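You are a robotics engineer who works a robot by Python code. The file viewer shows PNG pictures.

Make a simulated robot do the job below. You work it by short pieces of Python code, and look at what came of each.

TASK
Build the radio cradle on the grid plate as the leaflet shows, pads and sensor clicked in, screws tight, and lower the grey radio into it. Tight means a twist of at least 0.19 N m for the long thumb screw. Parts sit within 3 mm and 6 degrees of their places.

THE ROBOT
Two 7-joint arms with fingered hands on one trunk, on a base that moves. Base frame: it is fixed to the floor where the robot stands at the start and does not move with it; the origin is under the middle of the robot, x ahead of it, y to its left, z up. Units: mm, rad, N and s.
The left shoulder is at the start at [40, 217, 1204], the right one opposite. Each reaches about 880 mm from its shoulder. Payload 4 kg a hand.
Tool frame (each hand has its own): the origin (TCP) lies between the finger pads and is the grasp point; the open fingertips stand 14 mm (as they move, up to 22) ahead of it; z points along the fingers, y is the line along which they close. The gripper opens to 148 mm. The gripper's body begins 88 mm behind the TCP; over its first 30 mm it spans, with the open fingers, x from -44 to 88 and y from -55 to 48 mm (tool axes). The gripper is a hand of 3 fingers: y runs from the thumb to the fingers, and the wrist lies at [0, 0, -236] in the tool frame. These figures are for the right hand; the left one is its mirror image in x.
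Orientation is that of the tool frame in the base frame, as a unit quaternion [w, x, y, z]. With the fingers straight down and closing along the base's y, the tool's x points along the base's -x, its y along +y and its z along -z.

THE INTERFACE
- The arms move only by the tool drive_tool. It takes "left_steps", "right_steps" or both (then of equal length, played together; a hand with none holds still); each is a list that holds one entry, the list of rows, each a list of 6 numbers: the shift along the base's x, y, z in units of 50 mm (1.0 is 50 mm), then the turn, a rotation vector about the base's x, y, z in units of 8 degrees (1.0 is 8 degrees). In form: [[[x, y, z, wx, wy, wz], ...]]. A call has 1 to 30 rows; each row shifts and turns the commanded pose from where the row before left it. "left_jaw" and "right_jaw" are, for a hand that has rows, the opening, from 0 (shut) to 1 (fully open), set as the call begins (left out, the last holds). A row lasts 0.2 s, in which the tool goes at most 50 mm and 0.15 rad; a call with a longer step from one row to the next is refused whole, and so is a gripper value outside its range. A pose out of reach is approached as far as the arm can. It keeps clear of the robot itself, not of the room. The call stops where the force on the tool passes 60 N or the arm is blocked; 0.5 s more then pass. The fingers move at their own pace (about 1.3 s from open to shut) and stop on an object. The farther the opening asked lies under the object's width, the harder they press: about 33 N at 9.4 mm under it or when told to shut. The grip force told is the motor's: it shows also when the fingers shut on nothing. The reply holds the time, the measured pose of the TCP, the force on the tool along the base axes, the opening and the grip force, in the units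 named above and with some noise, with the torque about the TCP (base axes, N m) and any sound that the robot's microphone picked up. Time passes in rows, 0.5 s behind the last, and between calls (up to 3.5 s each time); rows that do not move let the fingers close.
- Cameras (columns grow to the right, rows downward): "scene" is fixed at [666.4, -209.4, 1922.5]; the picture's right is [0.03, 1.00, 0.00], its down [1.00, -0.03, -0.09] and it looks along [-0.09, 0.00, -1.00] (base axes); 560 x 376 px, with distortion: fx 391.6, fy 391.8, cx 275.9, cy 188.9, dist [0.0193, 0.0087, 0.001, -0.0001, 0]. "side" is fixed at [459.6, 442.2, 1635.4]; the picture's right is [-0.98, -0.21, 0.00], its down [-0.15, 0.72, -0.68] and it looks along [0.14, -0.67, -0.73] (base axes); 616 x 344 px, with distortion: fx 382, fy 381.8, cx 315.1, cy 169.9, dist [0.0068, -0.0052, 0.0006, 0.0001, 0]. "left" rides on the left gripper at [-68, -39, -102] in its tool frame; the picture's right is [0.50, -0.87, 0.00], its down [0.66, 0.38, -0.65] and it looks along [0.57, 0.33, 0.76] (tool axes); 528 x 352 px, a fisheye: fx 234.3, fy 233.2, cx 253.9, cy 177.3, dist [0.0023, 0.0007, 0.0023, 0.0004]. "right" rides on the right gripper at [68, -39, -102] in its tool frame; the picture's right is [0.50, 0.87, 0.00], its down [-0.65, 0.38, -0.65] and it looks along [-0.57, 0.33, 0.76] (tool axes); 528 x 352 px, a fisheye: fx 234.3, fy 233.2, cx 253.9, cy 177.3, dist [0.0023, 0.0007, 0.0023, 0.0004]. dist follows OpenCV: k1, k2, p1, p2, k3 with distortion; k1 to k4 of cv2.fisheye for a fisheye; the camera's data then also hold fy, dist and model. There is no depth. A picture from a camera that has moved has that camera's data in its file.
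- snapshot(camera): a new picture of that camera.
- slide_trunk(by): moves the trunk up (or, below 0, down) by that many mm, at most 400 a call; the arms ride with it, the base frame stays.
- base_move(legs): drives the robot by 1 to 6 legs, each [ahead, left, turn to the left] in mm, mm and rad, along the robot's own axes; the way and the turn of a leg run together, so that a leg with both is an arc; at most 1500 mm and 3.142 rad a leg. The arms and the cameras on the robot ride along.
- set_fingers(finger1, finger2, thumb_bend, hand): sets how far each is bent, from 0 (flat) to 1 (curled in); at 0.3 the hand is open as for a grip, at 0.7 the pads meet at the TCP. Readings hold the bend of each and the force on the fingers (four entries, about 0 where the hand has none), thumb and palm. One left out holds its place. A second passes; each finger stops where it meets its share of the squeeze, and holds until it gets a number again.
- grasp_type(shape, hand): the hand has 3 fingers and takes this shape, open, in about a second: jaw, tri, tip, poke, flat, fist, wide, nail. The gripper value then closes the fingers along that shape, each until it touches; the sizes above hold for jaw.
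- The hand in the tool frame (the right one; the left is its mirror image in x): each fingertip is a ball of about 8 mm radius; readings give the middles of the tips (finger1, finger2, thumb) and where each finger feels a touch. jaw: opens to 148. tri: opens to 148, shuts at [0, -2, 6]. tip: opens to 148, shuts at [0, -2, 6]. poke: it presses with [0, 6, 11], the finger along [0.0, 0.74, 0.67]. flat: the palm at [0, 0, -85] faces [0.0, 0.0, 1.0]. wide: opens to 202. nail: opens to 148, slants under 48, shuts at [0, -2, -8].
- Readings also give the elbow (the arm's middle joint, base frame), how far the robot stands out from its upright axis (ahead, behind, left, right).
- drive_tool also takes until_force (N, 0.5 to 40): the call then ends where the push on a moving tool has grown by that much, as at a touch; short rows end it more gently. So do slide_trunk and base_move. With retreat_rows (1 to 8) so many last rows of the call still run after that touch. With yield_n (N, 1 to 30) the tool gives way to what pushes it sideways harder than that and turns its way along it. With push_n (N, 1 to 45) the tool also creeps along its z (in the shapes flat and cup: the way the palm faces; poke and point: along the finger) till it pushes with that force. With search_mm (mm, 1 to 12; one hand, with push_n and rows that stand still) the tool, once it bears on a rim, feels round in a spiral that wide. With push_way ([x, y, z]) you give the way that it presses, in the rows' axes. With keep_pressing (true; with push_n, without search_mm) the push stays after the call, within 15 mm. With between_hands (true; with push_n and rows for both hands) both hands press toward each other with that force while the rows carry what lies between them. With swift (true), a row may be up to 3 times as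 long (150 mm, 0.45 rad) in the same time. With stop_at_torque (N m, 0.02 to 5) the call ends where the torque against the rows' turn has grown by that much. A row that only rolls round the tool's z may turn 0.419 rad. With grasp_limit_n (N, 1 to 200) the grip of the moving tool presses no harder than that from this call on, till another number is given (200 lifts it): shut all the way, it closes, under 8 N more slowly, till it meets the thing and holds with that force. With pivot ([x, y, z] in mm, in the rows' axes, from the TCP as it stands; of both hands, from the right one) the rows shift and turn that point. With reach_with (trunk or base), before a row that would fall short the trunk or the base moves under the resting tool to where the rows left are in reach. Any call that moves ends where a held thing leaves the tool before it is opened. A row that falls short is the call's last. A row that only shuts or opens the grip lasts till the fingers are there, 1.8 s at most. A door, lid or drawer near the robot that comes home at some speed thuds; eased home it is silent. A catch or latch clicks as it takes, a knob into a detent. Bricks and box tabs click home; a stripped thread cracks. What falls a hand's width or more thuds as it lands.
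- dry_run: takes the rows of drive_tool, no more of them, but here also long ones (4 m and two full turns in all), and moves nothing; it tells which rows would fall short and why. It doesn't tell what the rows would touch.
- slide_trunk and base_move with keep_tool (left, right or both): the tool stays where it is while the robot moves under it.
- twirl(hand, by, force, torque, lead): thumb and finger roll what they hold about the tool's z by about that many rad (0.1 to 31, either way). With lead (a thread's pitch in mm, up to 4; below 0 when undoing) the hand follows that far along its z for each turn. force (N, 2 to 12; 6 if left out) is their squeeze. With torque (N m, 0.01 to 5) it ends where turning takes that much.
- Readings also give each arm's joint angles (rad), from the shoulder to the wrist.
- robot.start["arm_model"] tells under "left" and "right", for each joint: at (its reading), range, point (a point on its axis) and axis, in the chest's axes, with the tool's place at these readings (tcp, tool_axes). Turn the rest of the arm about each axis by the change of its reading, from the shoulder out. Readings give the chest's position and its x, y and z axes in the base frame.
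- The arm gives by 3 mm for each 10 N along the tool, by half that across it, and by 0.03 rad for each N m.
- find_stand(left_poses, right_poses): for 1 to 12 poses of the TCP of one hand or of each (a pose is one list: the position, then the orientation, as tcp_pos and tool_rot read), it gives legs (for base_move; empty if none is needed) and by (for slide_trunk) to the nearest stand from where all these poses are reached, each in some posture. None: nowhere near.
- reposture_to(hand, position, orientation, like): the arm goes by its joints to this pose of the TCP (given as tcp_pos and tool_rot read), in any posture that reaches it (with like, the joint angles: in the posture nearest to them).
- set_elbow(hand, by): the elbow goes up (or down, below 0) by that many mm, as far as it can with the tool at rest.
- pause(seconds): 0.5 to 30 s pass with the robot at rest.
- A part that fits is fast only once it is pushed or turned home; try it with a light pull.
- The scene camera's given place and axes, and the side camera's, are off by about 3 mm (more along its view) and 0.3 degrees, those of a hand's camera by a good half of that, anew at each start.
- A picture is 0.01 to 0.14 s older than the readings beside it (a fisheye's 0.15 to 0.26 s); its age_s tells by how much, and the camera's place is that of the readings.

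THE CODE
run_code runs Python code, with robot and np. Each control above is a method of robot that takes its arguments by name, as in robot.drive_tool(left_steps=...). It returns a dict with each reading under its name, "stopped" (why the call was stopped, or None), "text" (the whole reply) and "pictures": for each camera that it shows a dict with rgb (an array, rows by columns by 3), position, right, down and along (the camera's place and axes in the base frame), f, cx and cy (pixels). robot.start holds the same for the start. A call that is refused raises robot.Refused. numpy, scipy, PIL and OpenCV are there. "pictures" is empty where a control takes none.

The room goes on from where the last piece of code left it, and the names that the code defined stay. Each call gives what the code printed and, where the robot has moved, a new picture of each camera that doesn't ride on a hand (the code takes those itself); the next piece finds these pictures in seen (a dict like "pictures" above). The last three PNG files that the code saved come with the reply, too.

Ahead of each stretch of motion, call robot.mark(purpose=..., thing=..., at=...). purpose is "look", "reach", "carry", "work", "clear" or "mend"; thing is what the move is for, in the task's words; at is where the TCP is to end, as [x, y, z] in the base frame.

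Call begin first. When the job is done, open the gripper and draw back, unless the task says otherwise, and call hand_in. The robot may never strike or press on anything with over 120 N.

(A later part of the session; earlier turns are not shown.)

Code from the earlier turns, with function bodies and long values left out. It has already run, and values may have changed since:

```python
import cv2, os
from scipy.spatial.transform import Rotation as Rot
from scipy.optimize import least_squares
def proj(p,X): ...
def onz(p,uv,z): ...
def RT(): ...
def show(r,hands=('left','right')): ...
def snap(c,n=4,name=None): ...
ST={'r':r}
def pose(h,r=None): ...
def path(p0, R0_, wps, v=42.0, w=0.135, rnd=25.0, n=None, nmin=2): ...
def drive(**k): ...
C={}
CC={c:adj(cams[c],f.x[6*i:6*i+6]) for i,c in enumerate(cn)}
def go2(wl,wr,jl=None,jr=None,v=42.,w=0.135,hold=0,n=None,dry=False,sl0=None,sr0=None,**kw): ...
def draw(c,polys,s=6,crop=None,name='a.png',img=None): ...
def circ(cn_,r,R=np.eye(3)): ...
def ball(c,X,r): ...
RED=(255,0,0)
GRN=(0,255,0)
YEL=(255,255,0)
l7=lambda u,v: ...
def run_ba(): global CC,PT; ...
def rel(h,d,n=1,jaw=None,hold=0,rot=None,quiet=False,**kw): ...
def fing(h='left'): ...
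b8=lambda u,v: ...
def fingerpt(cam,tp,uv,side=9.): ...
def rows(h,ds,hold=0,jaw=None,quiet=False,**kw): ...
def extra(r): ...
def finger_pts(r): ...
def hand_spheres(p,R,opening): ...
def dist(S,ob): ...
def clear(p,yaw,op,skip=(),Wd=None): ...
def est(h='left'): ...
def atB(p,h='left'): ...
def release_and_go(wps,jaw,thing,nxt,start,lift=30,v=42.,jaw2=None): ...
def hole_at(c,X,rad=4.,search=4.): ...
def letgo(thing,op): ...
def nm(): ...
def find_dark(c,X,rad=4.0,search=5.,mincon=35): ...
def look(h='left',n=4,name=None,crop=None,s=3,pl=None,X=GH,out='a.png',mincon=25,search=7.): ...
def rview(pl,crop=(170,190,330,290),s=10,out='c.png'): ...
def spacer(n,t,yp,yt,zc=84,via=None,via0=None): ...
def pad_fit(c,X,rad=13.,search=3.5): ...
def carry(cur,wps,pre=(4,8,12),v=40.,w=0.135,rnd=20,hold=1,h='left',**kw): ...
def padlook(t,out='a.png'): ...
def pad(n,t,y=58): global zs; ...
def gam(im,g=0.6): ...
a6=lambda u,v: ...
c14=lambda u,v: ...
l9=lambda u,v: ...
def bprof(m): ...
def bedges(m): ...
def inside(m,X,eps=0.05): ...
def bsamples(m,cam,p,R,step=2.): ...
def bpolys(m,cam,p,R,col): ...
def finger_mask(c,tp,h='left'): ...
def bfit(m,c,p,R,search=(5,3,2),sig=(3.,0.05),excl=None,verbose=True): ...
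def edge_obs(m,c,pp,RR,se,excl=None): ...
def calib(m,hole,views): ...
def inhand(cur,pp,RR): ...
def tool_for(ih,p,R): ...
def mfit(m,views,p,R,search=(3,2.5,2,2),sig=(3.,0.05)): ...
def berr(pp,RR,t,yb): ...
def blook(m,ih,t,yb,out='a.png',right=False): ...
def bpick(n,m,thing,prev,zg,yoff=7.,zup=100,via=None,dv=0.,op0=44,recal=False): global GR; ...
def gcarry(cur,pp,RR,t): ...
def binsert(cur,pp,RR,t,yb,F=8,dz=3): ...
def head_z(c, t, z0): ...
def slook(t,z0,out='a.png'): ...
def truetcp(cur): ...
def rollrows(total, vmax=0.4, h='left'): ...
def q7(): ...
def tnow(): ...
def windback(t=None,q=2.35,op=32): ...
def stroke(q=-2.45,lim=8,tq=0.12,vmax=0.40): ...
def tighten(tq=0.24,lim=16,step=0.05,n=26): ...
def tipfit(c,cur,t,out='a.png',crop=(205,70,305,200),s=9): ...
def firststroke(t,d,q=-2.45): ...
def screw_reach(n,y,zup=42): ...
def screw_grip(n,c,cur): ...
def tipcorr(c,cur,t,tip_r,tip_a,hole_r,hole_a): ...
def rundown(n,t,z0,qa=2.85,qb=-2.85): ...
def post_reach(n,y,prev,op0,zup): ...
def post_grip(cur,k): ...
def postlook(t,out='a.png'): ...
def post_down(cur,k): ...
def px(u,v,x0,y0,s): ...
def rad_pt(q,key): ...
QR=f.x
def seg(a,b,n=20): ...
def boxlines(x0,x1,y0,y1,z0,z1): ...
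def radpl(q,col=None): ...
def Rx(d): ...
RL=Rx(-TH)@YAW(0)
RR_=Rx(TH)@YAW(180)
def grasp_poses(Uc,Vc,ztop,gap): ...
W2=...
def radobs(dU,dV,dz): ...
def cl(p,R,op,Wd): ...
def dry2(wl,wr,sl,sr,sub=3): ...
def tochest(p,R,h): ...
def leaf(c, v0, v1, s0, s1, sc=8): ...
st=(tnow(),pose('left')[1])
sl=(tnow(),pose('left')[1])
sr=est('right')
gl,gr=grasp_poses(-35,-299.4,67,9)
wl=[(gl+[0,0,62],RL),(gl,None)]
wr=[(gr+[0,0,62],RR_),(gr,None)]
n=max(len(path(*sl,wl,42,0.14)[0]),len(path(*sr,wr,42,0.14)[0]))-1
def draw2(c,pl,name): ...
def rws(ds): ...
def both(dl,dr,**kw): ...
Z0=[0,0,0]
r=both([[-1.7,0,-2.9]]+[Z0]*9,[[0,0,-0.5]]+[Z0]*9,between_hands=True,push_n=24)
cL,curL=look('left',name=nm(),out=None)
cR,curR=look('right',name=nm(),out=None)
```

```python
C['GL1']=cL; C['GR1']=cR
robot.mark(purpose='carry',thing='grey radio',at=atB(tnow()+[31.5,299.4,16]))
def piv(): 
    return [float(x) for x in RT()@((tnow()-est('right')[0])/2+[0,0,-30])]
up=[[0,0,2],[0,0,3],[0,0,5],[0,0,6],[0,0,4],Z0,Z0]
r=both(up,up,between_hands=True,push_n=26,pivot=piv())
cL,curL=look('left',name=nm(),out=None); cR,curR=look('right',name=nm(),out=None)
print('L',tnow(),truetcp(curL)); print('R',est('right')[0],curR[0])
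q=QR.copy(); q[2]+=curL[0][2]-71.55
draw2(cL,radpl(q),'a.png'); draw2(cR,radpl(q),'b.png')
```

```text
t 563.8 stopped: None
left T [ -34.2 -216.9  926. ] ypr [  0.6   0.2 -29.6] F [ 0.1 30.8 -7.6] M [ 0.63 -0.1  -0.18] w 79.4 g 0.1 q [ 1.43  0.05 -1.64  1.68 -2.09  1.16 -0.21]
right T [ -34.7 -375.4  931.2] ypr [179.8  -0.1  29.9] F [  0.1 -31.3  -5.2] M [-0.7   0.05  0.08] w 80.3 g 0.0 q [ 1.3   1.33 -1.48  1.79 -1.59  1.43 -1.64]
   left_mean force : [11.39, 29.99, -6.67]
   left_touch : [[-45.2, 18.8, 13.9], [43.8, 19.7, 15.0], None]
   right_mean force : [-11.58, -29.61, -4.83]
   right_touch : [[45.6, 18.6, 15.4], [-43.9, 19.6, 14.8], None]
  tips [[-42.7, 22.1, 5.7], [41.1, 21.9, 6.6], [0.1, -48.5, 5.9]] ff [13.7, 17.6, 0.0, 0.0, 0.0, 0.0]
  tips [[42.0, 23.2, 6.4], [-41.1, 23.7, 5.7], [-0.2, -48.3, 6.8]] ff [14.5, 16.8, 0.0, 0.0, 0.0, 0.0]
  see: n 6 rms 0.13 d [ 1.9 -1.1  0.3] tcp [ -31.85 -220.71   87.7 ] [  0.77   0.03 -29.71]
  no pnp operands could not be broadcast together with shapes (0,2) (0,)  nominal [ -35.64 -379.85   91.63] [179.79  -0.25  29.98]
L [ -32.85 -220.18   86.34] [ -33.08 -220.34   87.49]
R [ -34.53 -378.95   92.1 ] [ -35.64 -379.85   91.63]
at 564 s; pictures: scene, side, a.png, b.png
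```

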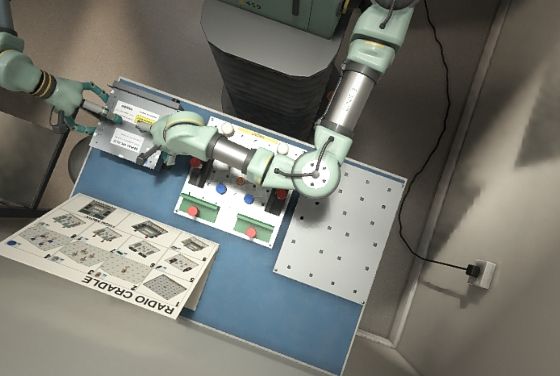

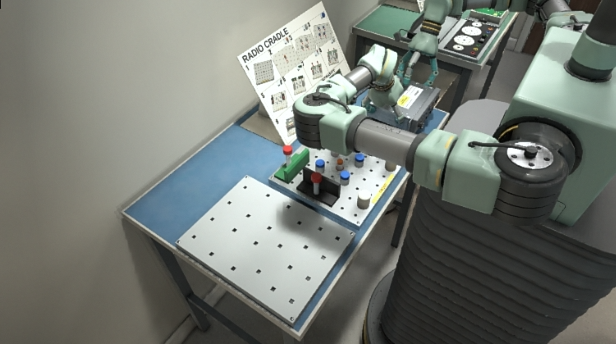

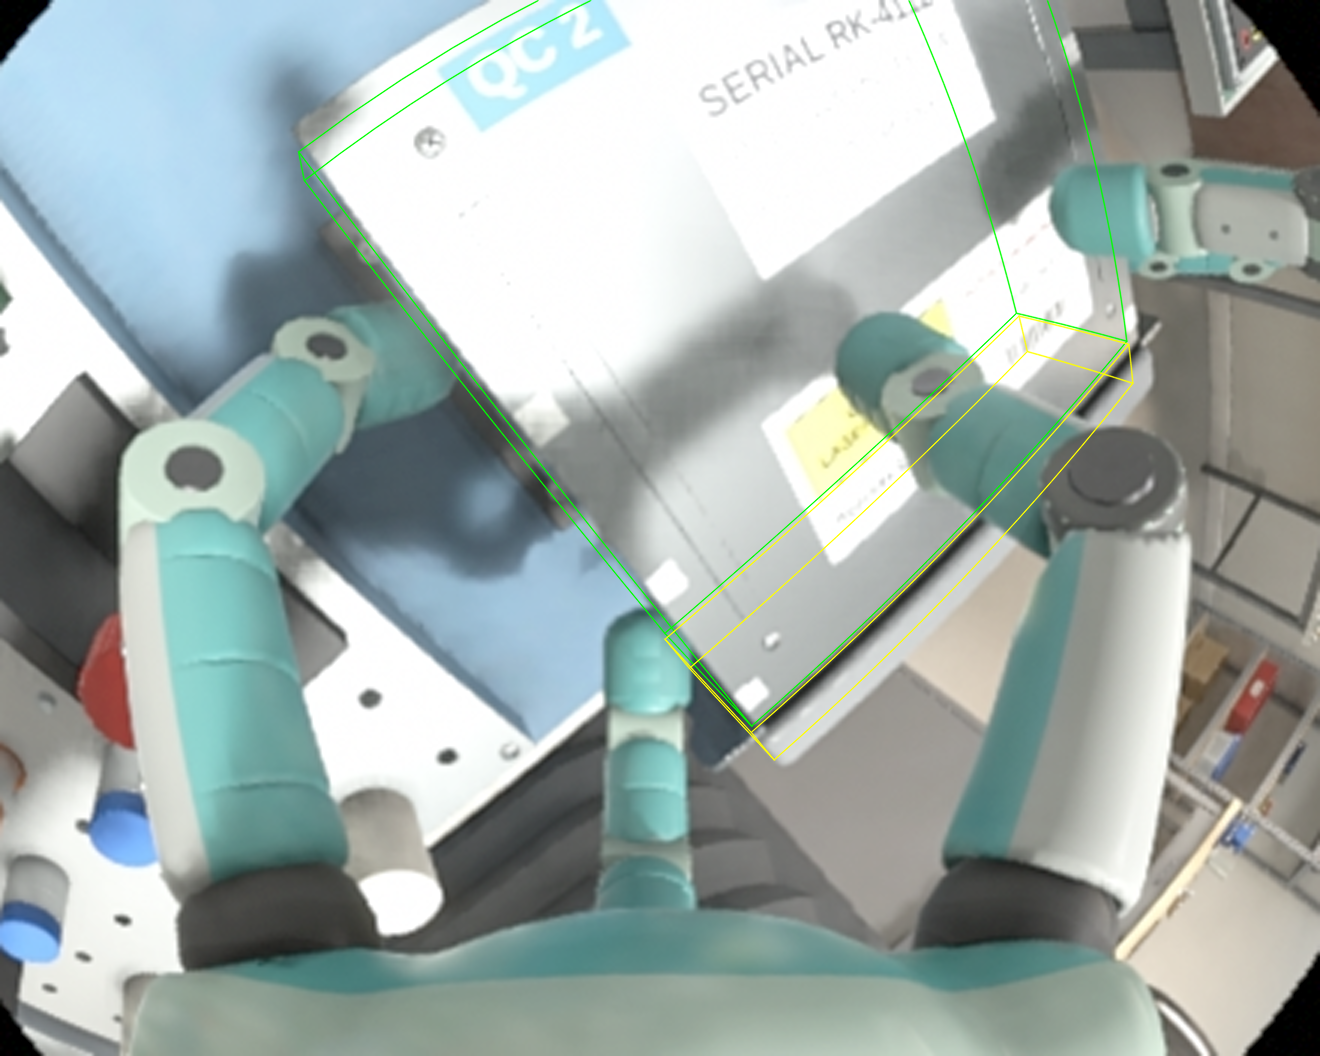

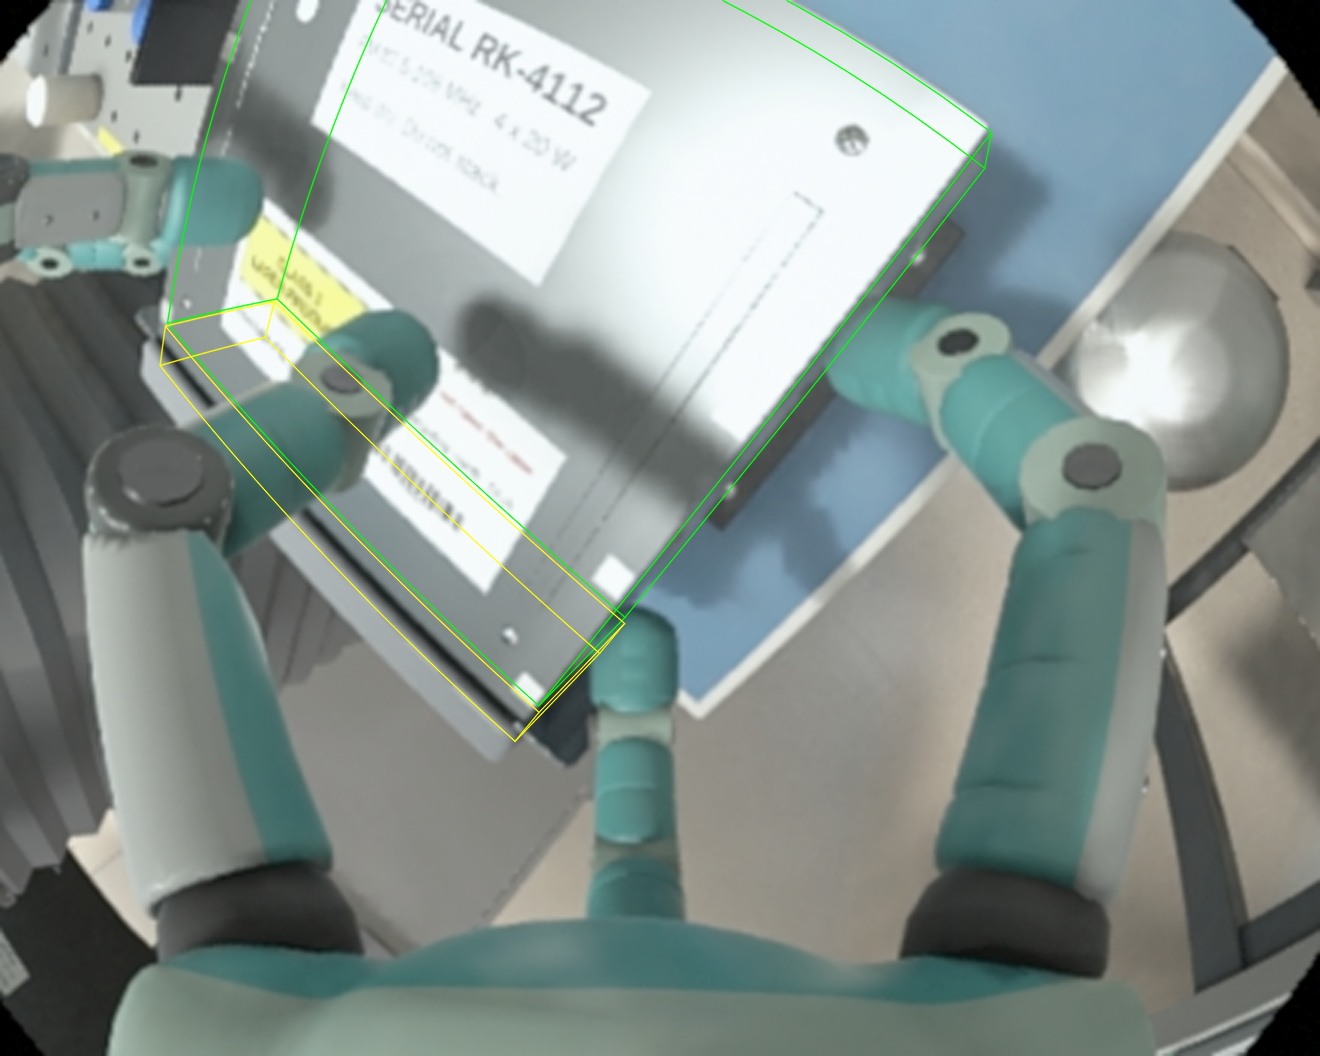

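```python
ZT=QR[2]+QR[6]; O0=np.array([QR[0],QR[1],ZT])   # radio frame: back edge middle, on the lid
FP={'left':[(394,177),(444,163),(590,72),(726,301),(959,133),(742,653),(722,705),(636,597),(802,578),(724,445),(507,440),(700,112),(800,62),(490,85),(1082,318),(258,174)],
    'right':[(889,177),(578,312),(540,651),(557,701),(647,596),(518,609),(602,480),(450,503),(440,30),(600,122),(334,143),(329,20),(1018,170),(845,245),(203,318)]}
REF={'left':C['GL1'],'right':C['GR1']}
FX={h:np.array([onz(REF[h],px(u,v,40,0,3),ZT)[0] for u,v in FP[h]])-O0 for h in FP}
def patch(c,X,p,R,w,s=4):
    a,b=np.meshgrid(np.arange(-w*s,w*s+1)/s,np.arange(-w*s,w*s+1)/s)
    P_=(np.c_[X[0]+a.ravel(),X[1]+b.ravel(),np.zeros(a.size)])@R.T+p
    uv=proj(c,P_).reshape(a.shape+(2,)).astype(np.float32); g=c['rgb'].astype(np.float32)[...,0]
    im=cv2.remap(g,uv[...,0],uv[...,1],cv2.INTER_CUBIC,borderMode=cv2.BORDER_REPLICATE)
    return cv2.GaussianBlur(im,(0,0),1.5)-cv2.GaussianBlur(im,(0,0),8)
def rad_obs(h,c,p,R,se):
    ob=[]
    for X in FX[h]:
        u0=proj(c,R@X+p)[0]
        if not(4<u0[0]<523 and 4<u0[1]<347): continue
        t_=patch(REF[h],X,O0,np.eye(3),6); im=patch(c,X,p,R,6+se)
        m=cv2.matchTemplate(im,t_,cv2.TM_CCOEFF_NORMED); iy,ix=np.unravel_index(m.argmax(),m.shape); cy=m.shape[0]//2
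        if m.max()<0.6 or min(iy,ix)==0 or max(iy,ix)==m.shape[0]-1: continue
        dx=0.5*(m[iy,ix-1]-m[iy,ix+1])/(m[iy,ix-1]-2*m[iy,ix]+m[iy,ix+1]); dy=0.5*(m[iy-1,ix]-m[iy+1,ix])/(m[iy-1,ix]-2*m[iy,ix]+m[iy+1,ix])
        ob.append((X,proj(c,R@(X+[(ix+dx-cy)/4,(iy+dy-cy)/4,0])+p)[0]))
    return ob
def rad_pose(h,c,p,R=np.eye(3),ses=(8,4,2,2)):
    for se in ses:
        ob=rad_obs(h,c,p,R,se); X=np.array([o[0] for o in ob]); uv=np.array([o[1] for o in ob])
        f=least_squares(lambda x:np.r_[(proj(c,X@(Rot.from_rotvec(x[3:]).as_matrix()@R).T+p+x[:3])-uv).ravel()/0.3,x[:3]/10,x[3:]/0.1],np.zeros(6),loss='cauchy')
        p=p+f.x[:3]; R=Rot.from_rotvec(f.x[3:]).as_matrix()@R
    e=np.linalg.norm(f.fun[:-6].reshape(-1,2),axis=1)*0.3
    ctr=p+R@np.array([-81.5,0,0])
    print(h,'n',len(ob),'med',np.median(e).round(2),'lid middle',ctr.round(1),'rot xyz',Rot.from_matrix(R).as_euler('xyz',degrees=True).round(2))
    return p,R
def radpl2(p,R,col=None):
    Wd,Dp,H,Fd,Fw=QR[4:9]
    return [(l@R.T+p,col or GRN) for l in boxlines(-Dp,0,-Wd/2,Wd/2,-H,0)]+[(l@R.T+p,col or YEL) for l in boxlines(-Fd,-Dp-2,-Fw/2,Fw/2,-H,0)]
a=rad_pose('left',C['GL0'],O0); a=rad_pose('right',C['GR0'],O0); print('rest',O0+[-81.5,0,0])
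pL=rad_pose('left',cL,O0+[0,0,19]); pR=rad_pose('right',cR,O0+[0,0,19])
draw2(cL,radpl2(*pL),'a.png'); draw2(cR,radpl2(*pR),'b.png')
for h,cur_,pp in (('left',curL,pL),('right',curR,pR)):
    tp=np.array(ST['r'][h+'_fingertips'][:2]); w_=tp@cur_[1].T+cur_[0]; print(h,'tips in radio frame',((w_-pp[0])@pp[1]).round(1).tolist())
```

```text
left n 15 med 0.17 lid middle [ -30.1 -299.2   68.8] rot xyz [-0.19 -0.06  0.21]
right n 12 med 0.12 lid middle [ -32.6 -299.4   66.2] rot xyz [ 0.11 -0.1  -0.1 ]
rest [ -31.52 -299.21   66.78]
left n 15 med 0.11 lid middle [ -28.5 -299.1   88.7] rot xyz [-1.02  0.03  0.18]
right n 12 med 0.12 lid middle [ -33.2 -298.8   89.2] rot xyz [-0.59  0.13  0.17]
left tips in radio frame [[-42.1, 95.4, -15.5], [-125.9, 94.1, -15.6]]
right tips in radio frame [[-42.3, -98.1, -15.5], [-125.4, -98.2, -15.5]]
at 564 s; pictures: a.png, b.png
```

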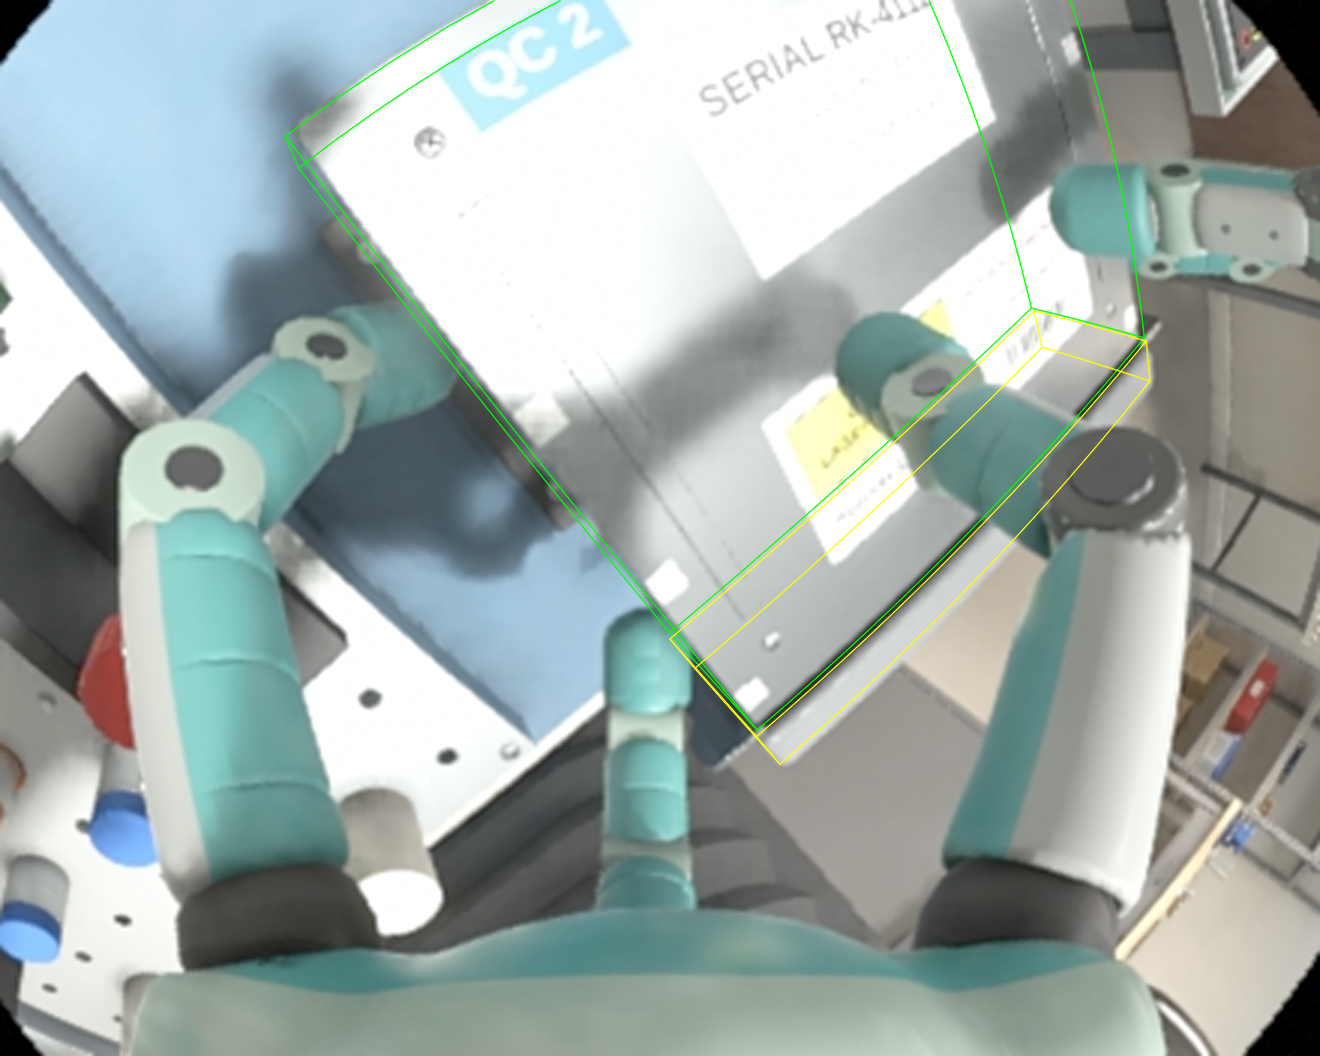

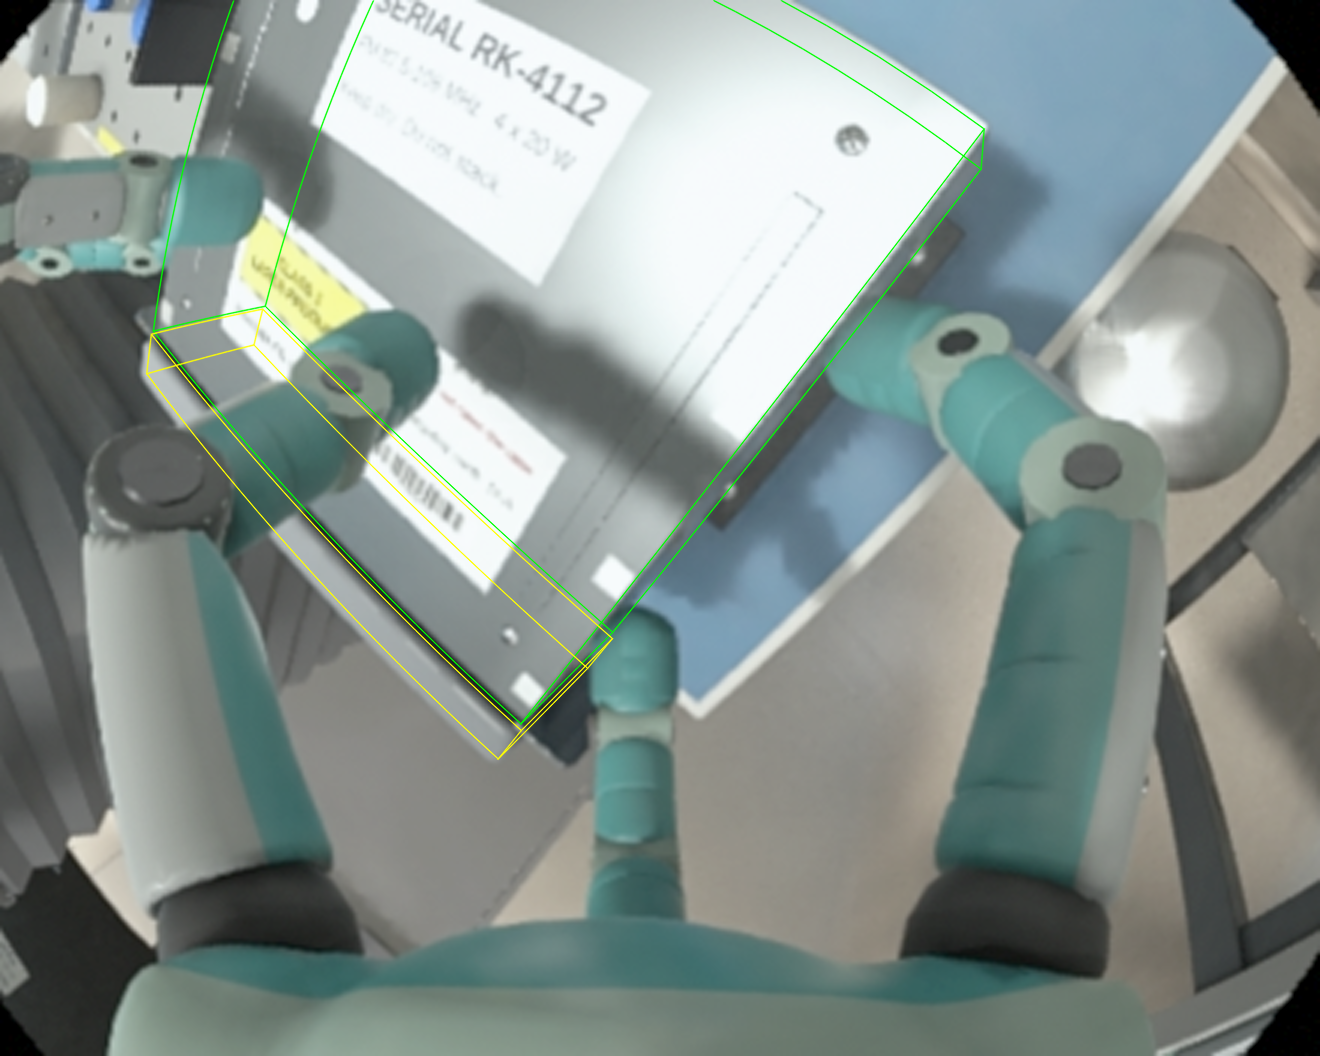

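```python
ctr=np.array([-31.0,-299.1,88.6])
tgt=np.array([0,0,117.])
ps,_=path(ctr,np.eye(3),[(ctr+[0,0,52],None),(np.r_[tgt[:2],ctr[2]+52],None),(tgt,None)],v=26.,rnd=16)
ds=np.diff(np.array(ps),axis=0); n=len(ds); print(n)
dl=[list(d+[0,0,1.2/n]) for d in ds]+[Z0]*2; dr=[list(d-[0,0,1.2/n]) for d in ds]+[Z0]*2
d=robot.dry_run(left_steps=[rws(dl)],right_steps=[rws(dr)]); print(d['text']); assert 'every row is in reach' in d['text']
r=both(dl,dr,between_hands=True,push_n=26,pivot=piv())
cL,curL=look('left',name=nm(),out=None); cR,curR=look('right',name=nm(),out=None)
print('L',tnow(),truetcp(curL)); print('R',est('right')[0],curR[0])
def cradle():
    L=[]
    for sg in (1,-1):
        L+=[seg([-55.6,sg*103,57.9],[55.6,sg*103,57.9]),seg([-55.6,sg*95.4,57.9],[55.6,sg*95.4,57.9]),seg([-55.6,sg*91,50.3],[55.6,sg*91,50.3]),
            seg([55.6,sg*103,57.9],[55.6,sg*95.4,57.9]),seg([-55.6,sg*103,57.9],[-55.6,sg*95.4,57.9]),circ([0,sg*120,77],12.6),circ([-120,sg*80,43],16.2),
            seg([96.8,sg*28.3,51.2],[96.8,sg*131.7,51.2]),seg([89,sg*28.3,51.2],[89,sg*131.7,51.2]),seg([85,sg*28.3,43.3],[85,sg*131.7,43.3]),seg([96.8,sg*131.7,51.2],[89,sg*131.7,51.2])]
    return [(l,RED) for l in L]
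def measure(guess):
    global pL,pR
    pL=rad_pose('left',cL,guess+[81.5,0,0]); pR=rad_pose('right',cR,guess+[81.5,0,0])
    for h,cur_,pp in (('left',curL,pL),('right',curR,pR)):
        tp=np.array(ST['r'][h+'_fingertips'][:2]); w_=tp@cur_[1].T+cur_[0]; print(h,'tips in radio frame',((w_-pp[0])@pp[1]).round(1).tolist())
    draw2(cL,radpl2(*pL)+cradle(),'a.png'); draw2(cR,radpl2(*pR)+cradle(),'b.png')
measure(tgt)
```

```text
17
every row is in reach
left fingertips at the last pose, as now bent (base frame): [[611.0, -239.0, 945.0], [534.0, -208.0, 945.0], [550.0, -279.0, 983.0]]
right fingertips at the last pose, as now bent (base frame): [[552.0, -393.0, 942.0], [474.0, -363.0, 942.0], [535.0, -322.0, 980.0]]
t 567.8 stopped: stopped in row 18 (right hand): the force on the tool passed its limit at 63 N (the readings are from after the stop); the commanded pose is now the measured one
left T [ -5.5  76.3 969.9] ypr [  0.4   0.3 -32. ] F [ 0.1 -0.1  0.2] M [ 0.01 -0.01 -0.03] w 79.4 g 0.1 q [ 1.46  0.85 -1.56  2.01 -1.75  1.21 -0.8 ]
right T [  2.4 -97.4 988.1] ypr [178.5   0.8  27. ] F [  0.6 -24.7  13.6] M [-1.    0.55  0.16] w 88.7 g 0.0 q [ 1.45  0.7  -1.43  1.96 -1.89  1.45 -0.74]
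   right_touch : [[44.5, 33.3, 15.4], [-47.0, 31.6, 14.9], None]
   heard : pop, click
   stops so far : 1, the hardest at 63 N
   stopped in row 18 (right hand) : the force on the tool passed its limit at 63 N (the readings are from after the stop); the commanded pose is now the measured one
  tips [[-40.7, 24.3, 5.2], [40.8, 24.2, 5.9], [0.1, -48.5, 5.9]] ff [0.0, 0.0, 0.1, 0.0, 0.0, 0.0]
  tips [[41.2, 35.3, 6.4], [-43.2, 33.5, 6.3], [0.4, -50.0, 6.2]] ff [11.0, 25.7, 0.0, 0.0, 0.0, 0.1]
  see: n 4 rms 0.09 d [-0.1 -1.  -0.2] tcp [ -3.32  72.4  128.46] [  0.41   0.11 -31.98]
  see: n 1 rms 0.01 d [-0.2  0.2  0.3] tcp [   1.99 -100.14  149.11] [178.59   0.9   27.01]
L [ -4.1   73.1  130.24] [ -4.55  72.77 128.23]
R [   2.64 -100.94  149.  ] [   1.99 -100.14  149.11]
left n 1 med 0.0 lid middle [  2.8   4.7 115.7] rot xyz [-0.43 -0.32 -2.05]
right n 1 med 0.0 lid middle [ -0.1  -2.9 116.7] rot xyz [ 0.07 -0.12  1.1 ]
left tips in radio frame [[-50.2, 87.0, -4.2], [-131.6, 83.2, -3.9]]
right tips in radio frame [[-41.7, -127.2, 9.7], [-125.9, -122.8, 12.9]]
at 568 s; hardest force stop 63 N; pictures: scene, side, a.png, b.png
```

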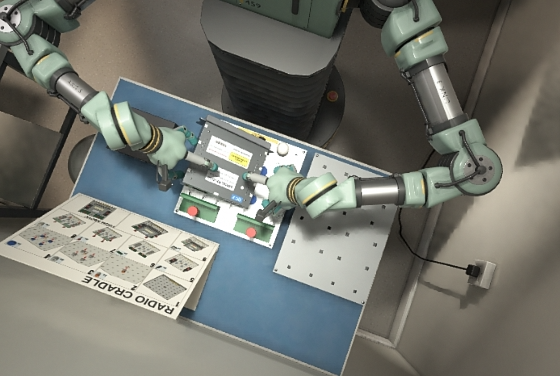

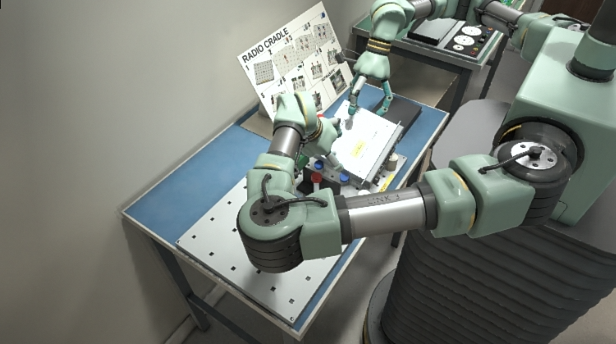

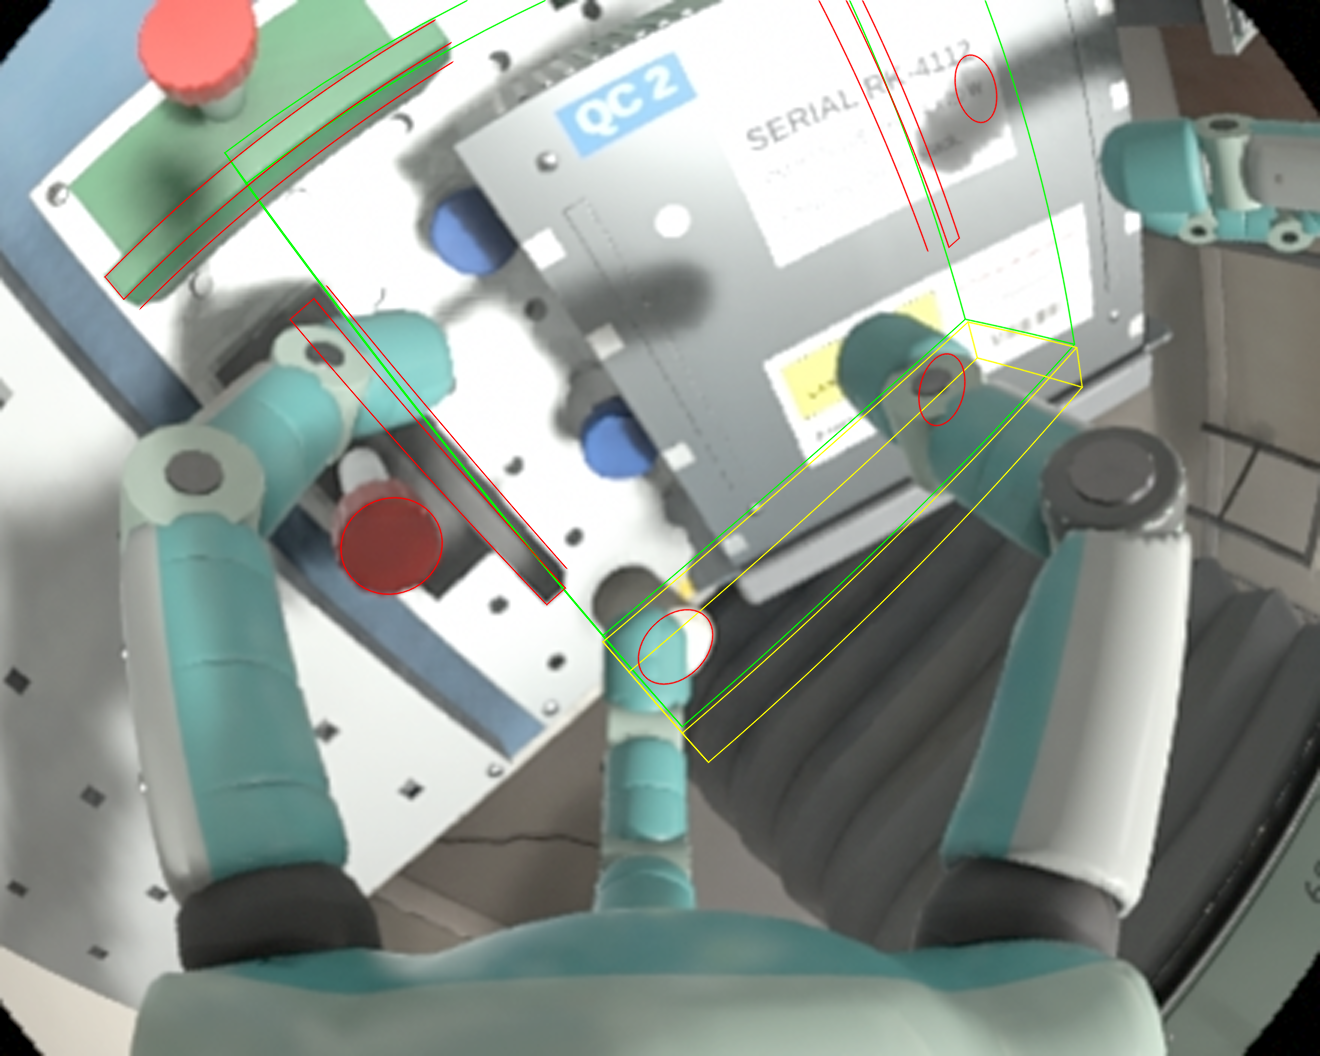

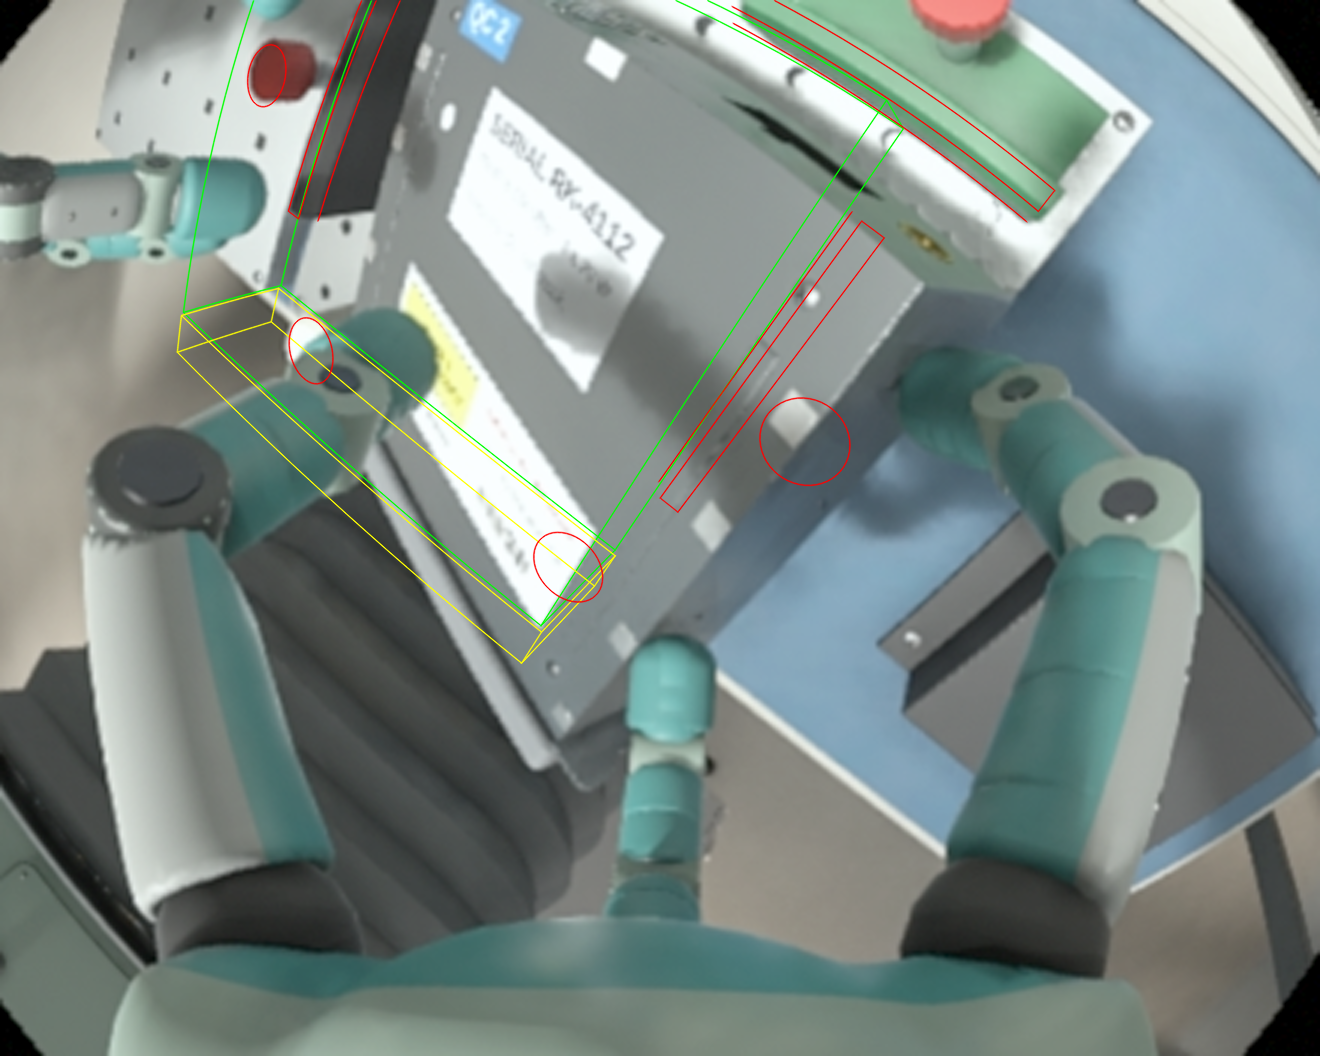

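```python
C['M_L']=cL; C['M_R']=cR
print(r['text'])
p=snap('side',10,'D10'); cd=dict(CC['D']); cd['rgb']=p['rgb']; C['D10']=cd
p=snap('scene',10,'S10'); cs=dict(CC['S']); cs['rgb']=p['rgb']; C['S10']=cs
draw(cs,[],8,(150,95,320,255),'a.png',img=gam(cs['rgb'],0.8))
draw(cd,[],9,(285,85,435,225),'b.png',img=gam(cd['rgb'],0.8))
draw(cL,[],6,(130,0,340,220),'c.png',img=gam(cL['rgb'],1.0))
```

```text
clock: 567.8
left_tcp_pos: [569.0, -233.0, 969.9]
left_tool_rot: [-0.055, 0.178, 0.945, -0.27]
left_force: [0.1, -0.1, 0.2]
left_torque: [0.01, -0.01, -0.03]
left_width: 79.4
left_gripper_force: 0.1
left_shape: tip
left_bend: [0.48, 0.49, 0.49]
left_finger forces: [0.0, 0.0, 0.1, 0.0, 0.0, 0.0]
left_fingertips: [[-40.7, 24.3, 5.2], [40.8, 24.2, 5.9], [0.1, -48.5, 5.9]]
left_joint angles: [1.463, 0.85, -1.56, 2.009, -1.752, 1.21, -0.805]
left_elbow: [575.4, 160.0, 1183.5]
right_tcp_pos: [512.4, -397.5, 988.1]
right_tool_rot: [-0.231, 0.953, -0.193, 0.034]
right_force: [-8.5, -23.2, 13.6]
right_torque: [-0.73, 0.88, 0.16]
right_width: 88.7
right_gripper_force: 0.0
right_shape: jaw
right_bend: [0.46, 0.45, 0.47]
right_finger forces: [11.0, 25.7, 0.0, 0.0, 0.0, 0.1]
right_fingertips: [[41.2, 35.3, 6.4], [-43.2, 33.5, 6.3], [0.4, -50.0, 6.2]]
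right_touch: [[44.5, 33.3, 15.4], [-47.0, 31.6, 14.9], -]
right_joint angles: [1.447, 0.7, -1.431, 1.962, -1.888, 1.45, -0.744]
right_elbow: [271.1, -683.0, 1176.6]
left joints allow a turn about the tool's z of: [2.094, -3.84]
right joints allow a turn about the tool's z of: [4.363, -2.269]
trunk travel left (down, up): [-383.0, 123.0]
robot x, y, heading: [120.3, -158.0, -0.388]
stands out: [551.0, 276.0, 531.0, 499.0]
chest position: [124.3, -164.5, 1209.5]
chest axes: [[0.9272, -0.3746, -0.0045], [0.3746, 0.9272, 0.0029], [0.0031, -0.0044, 1.0]]
heard: pop, click
stops so far: 1, the hardest at 63 N
stopped in row 18 (right hand): the force on the tool passed its limit at 63 N (the readings are from after the stop); the commanded pose is now the measured one
at 568 s; pictures: a.png, b.png, c.png
```

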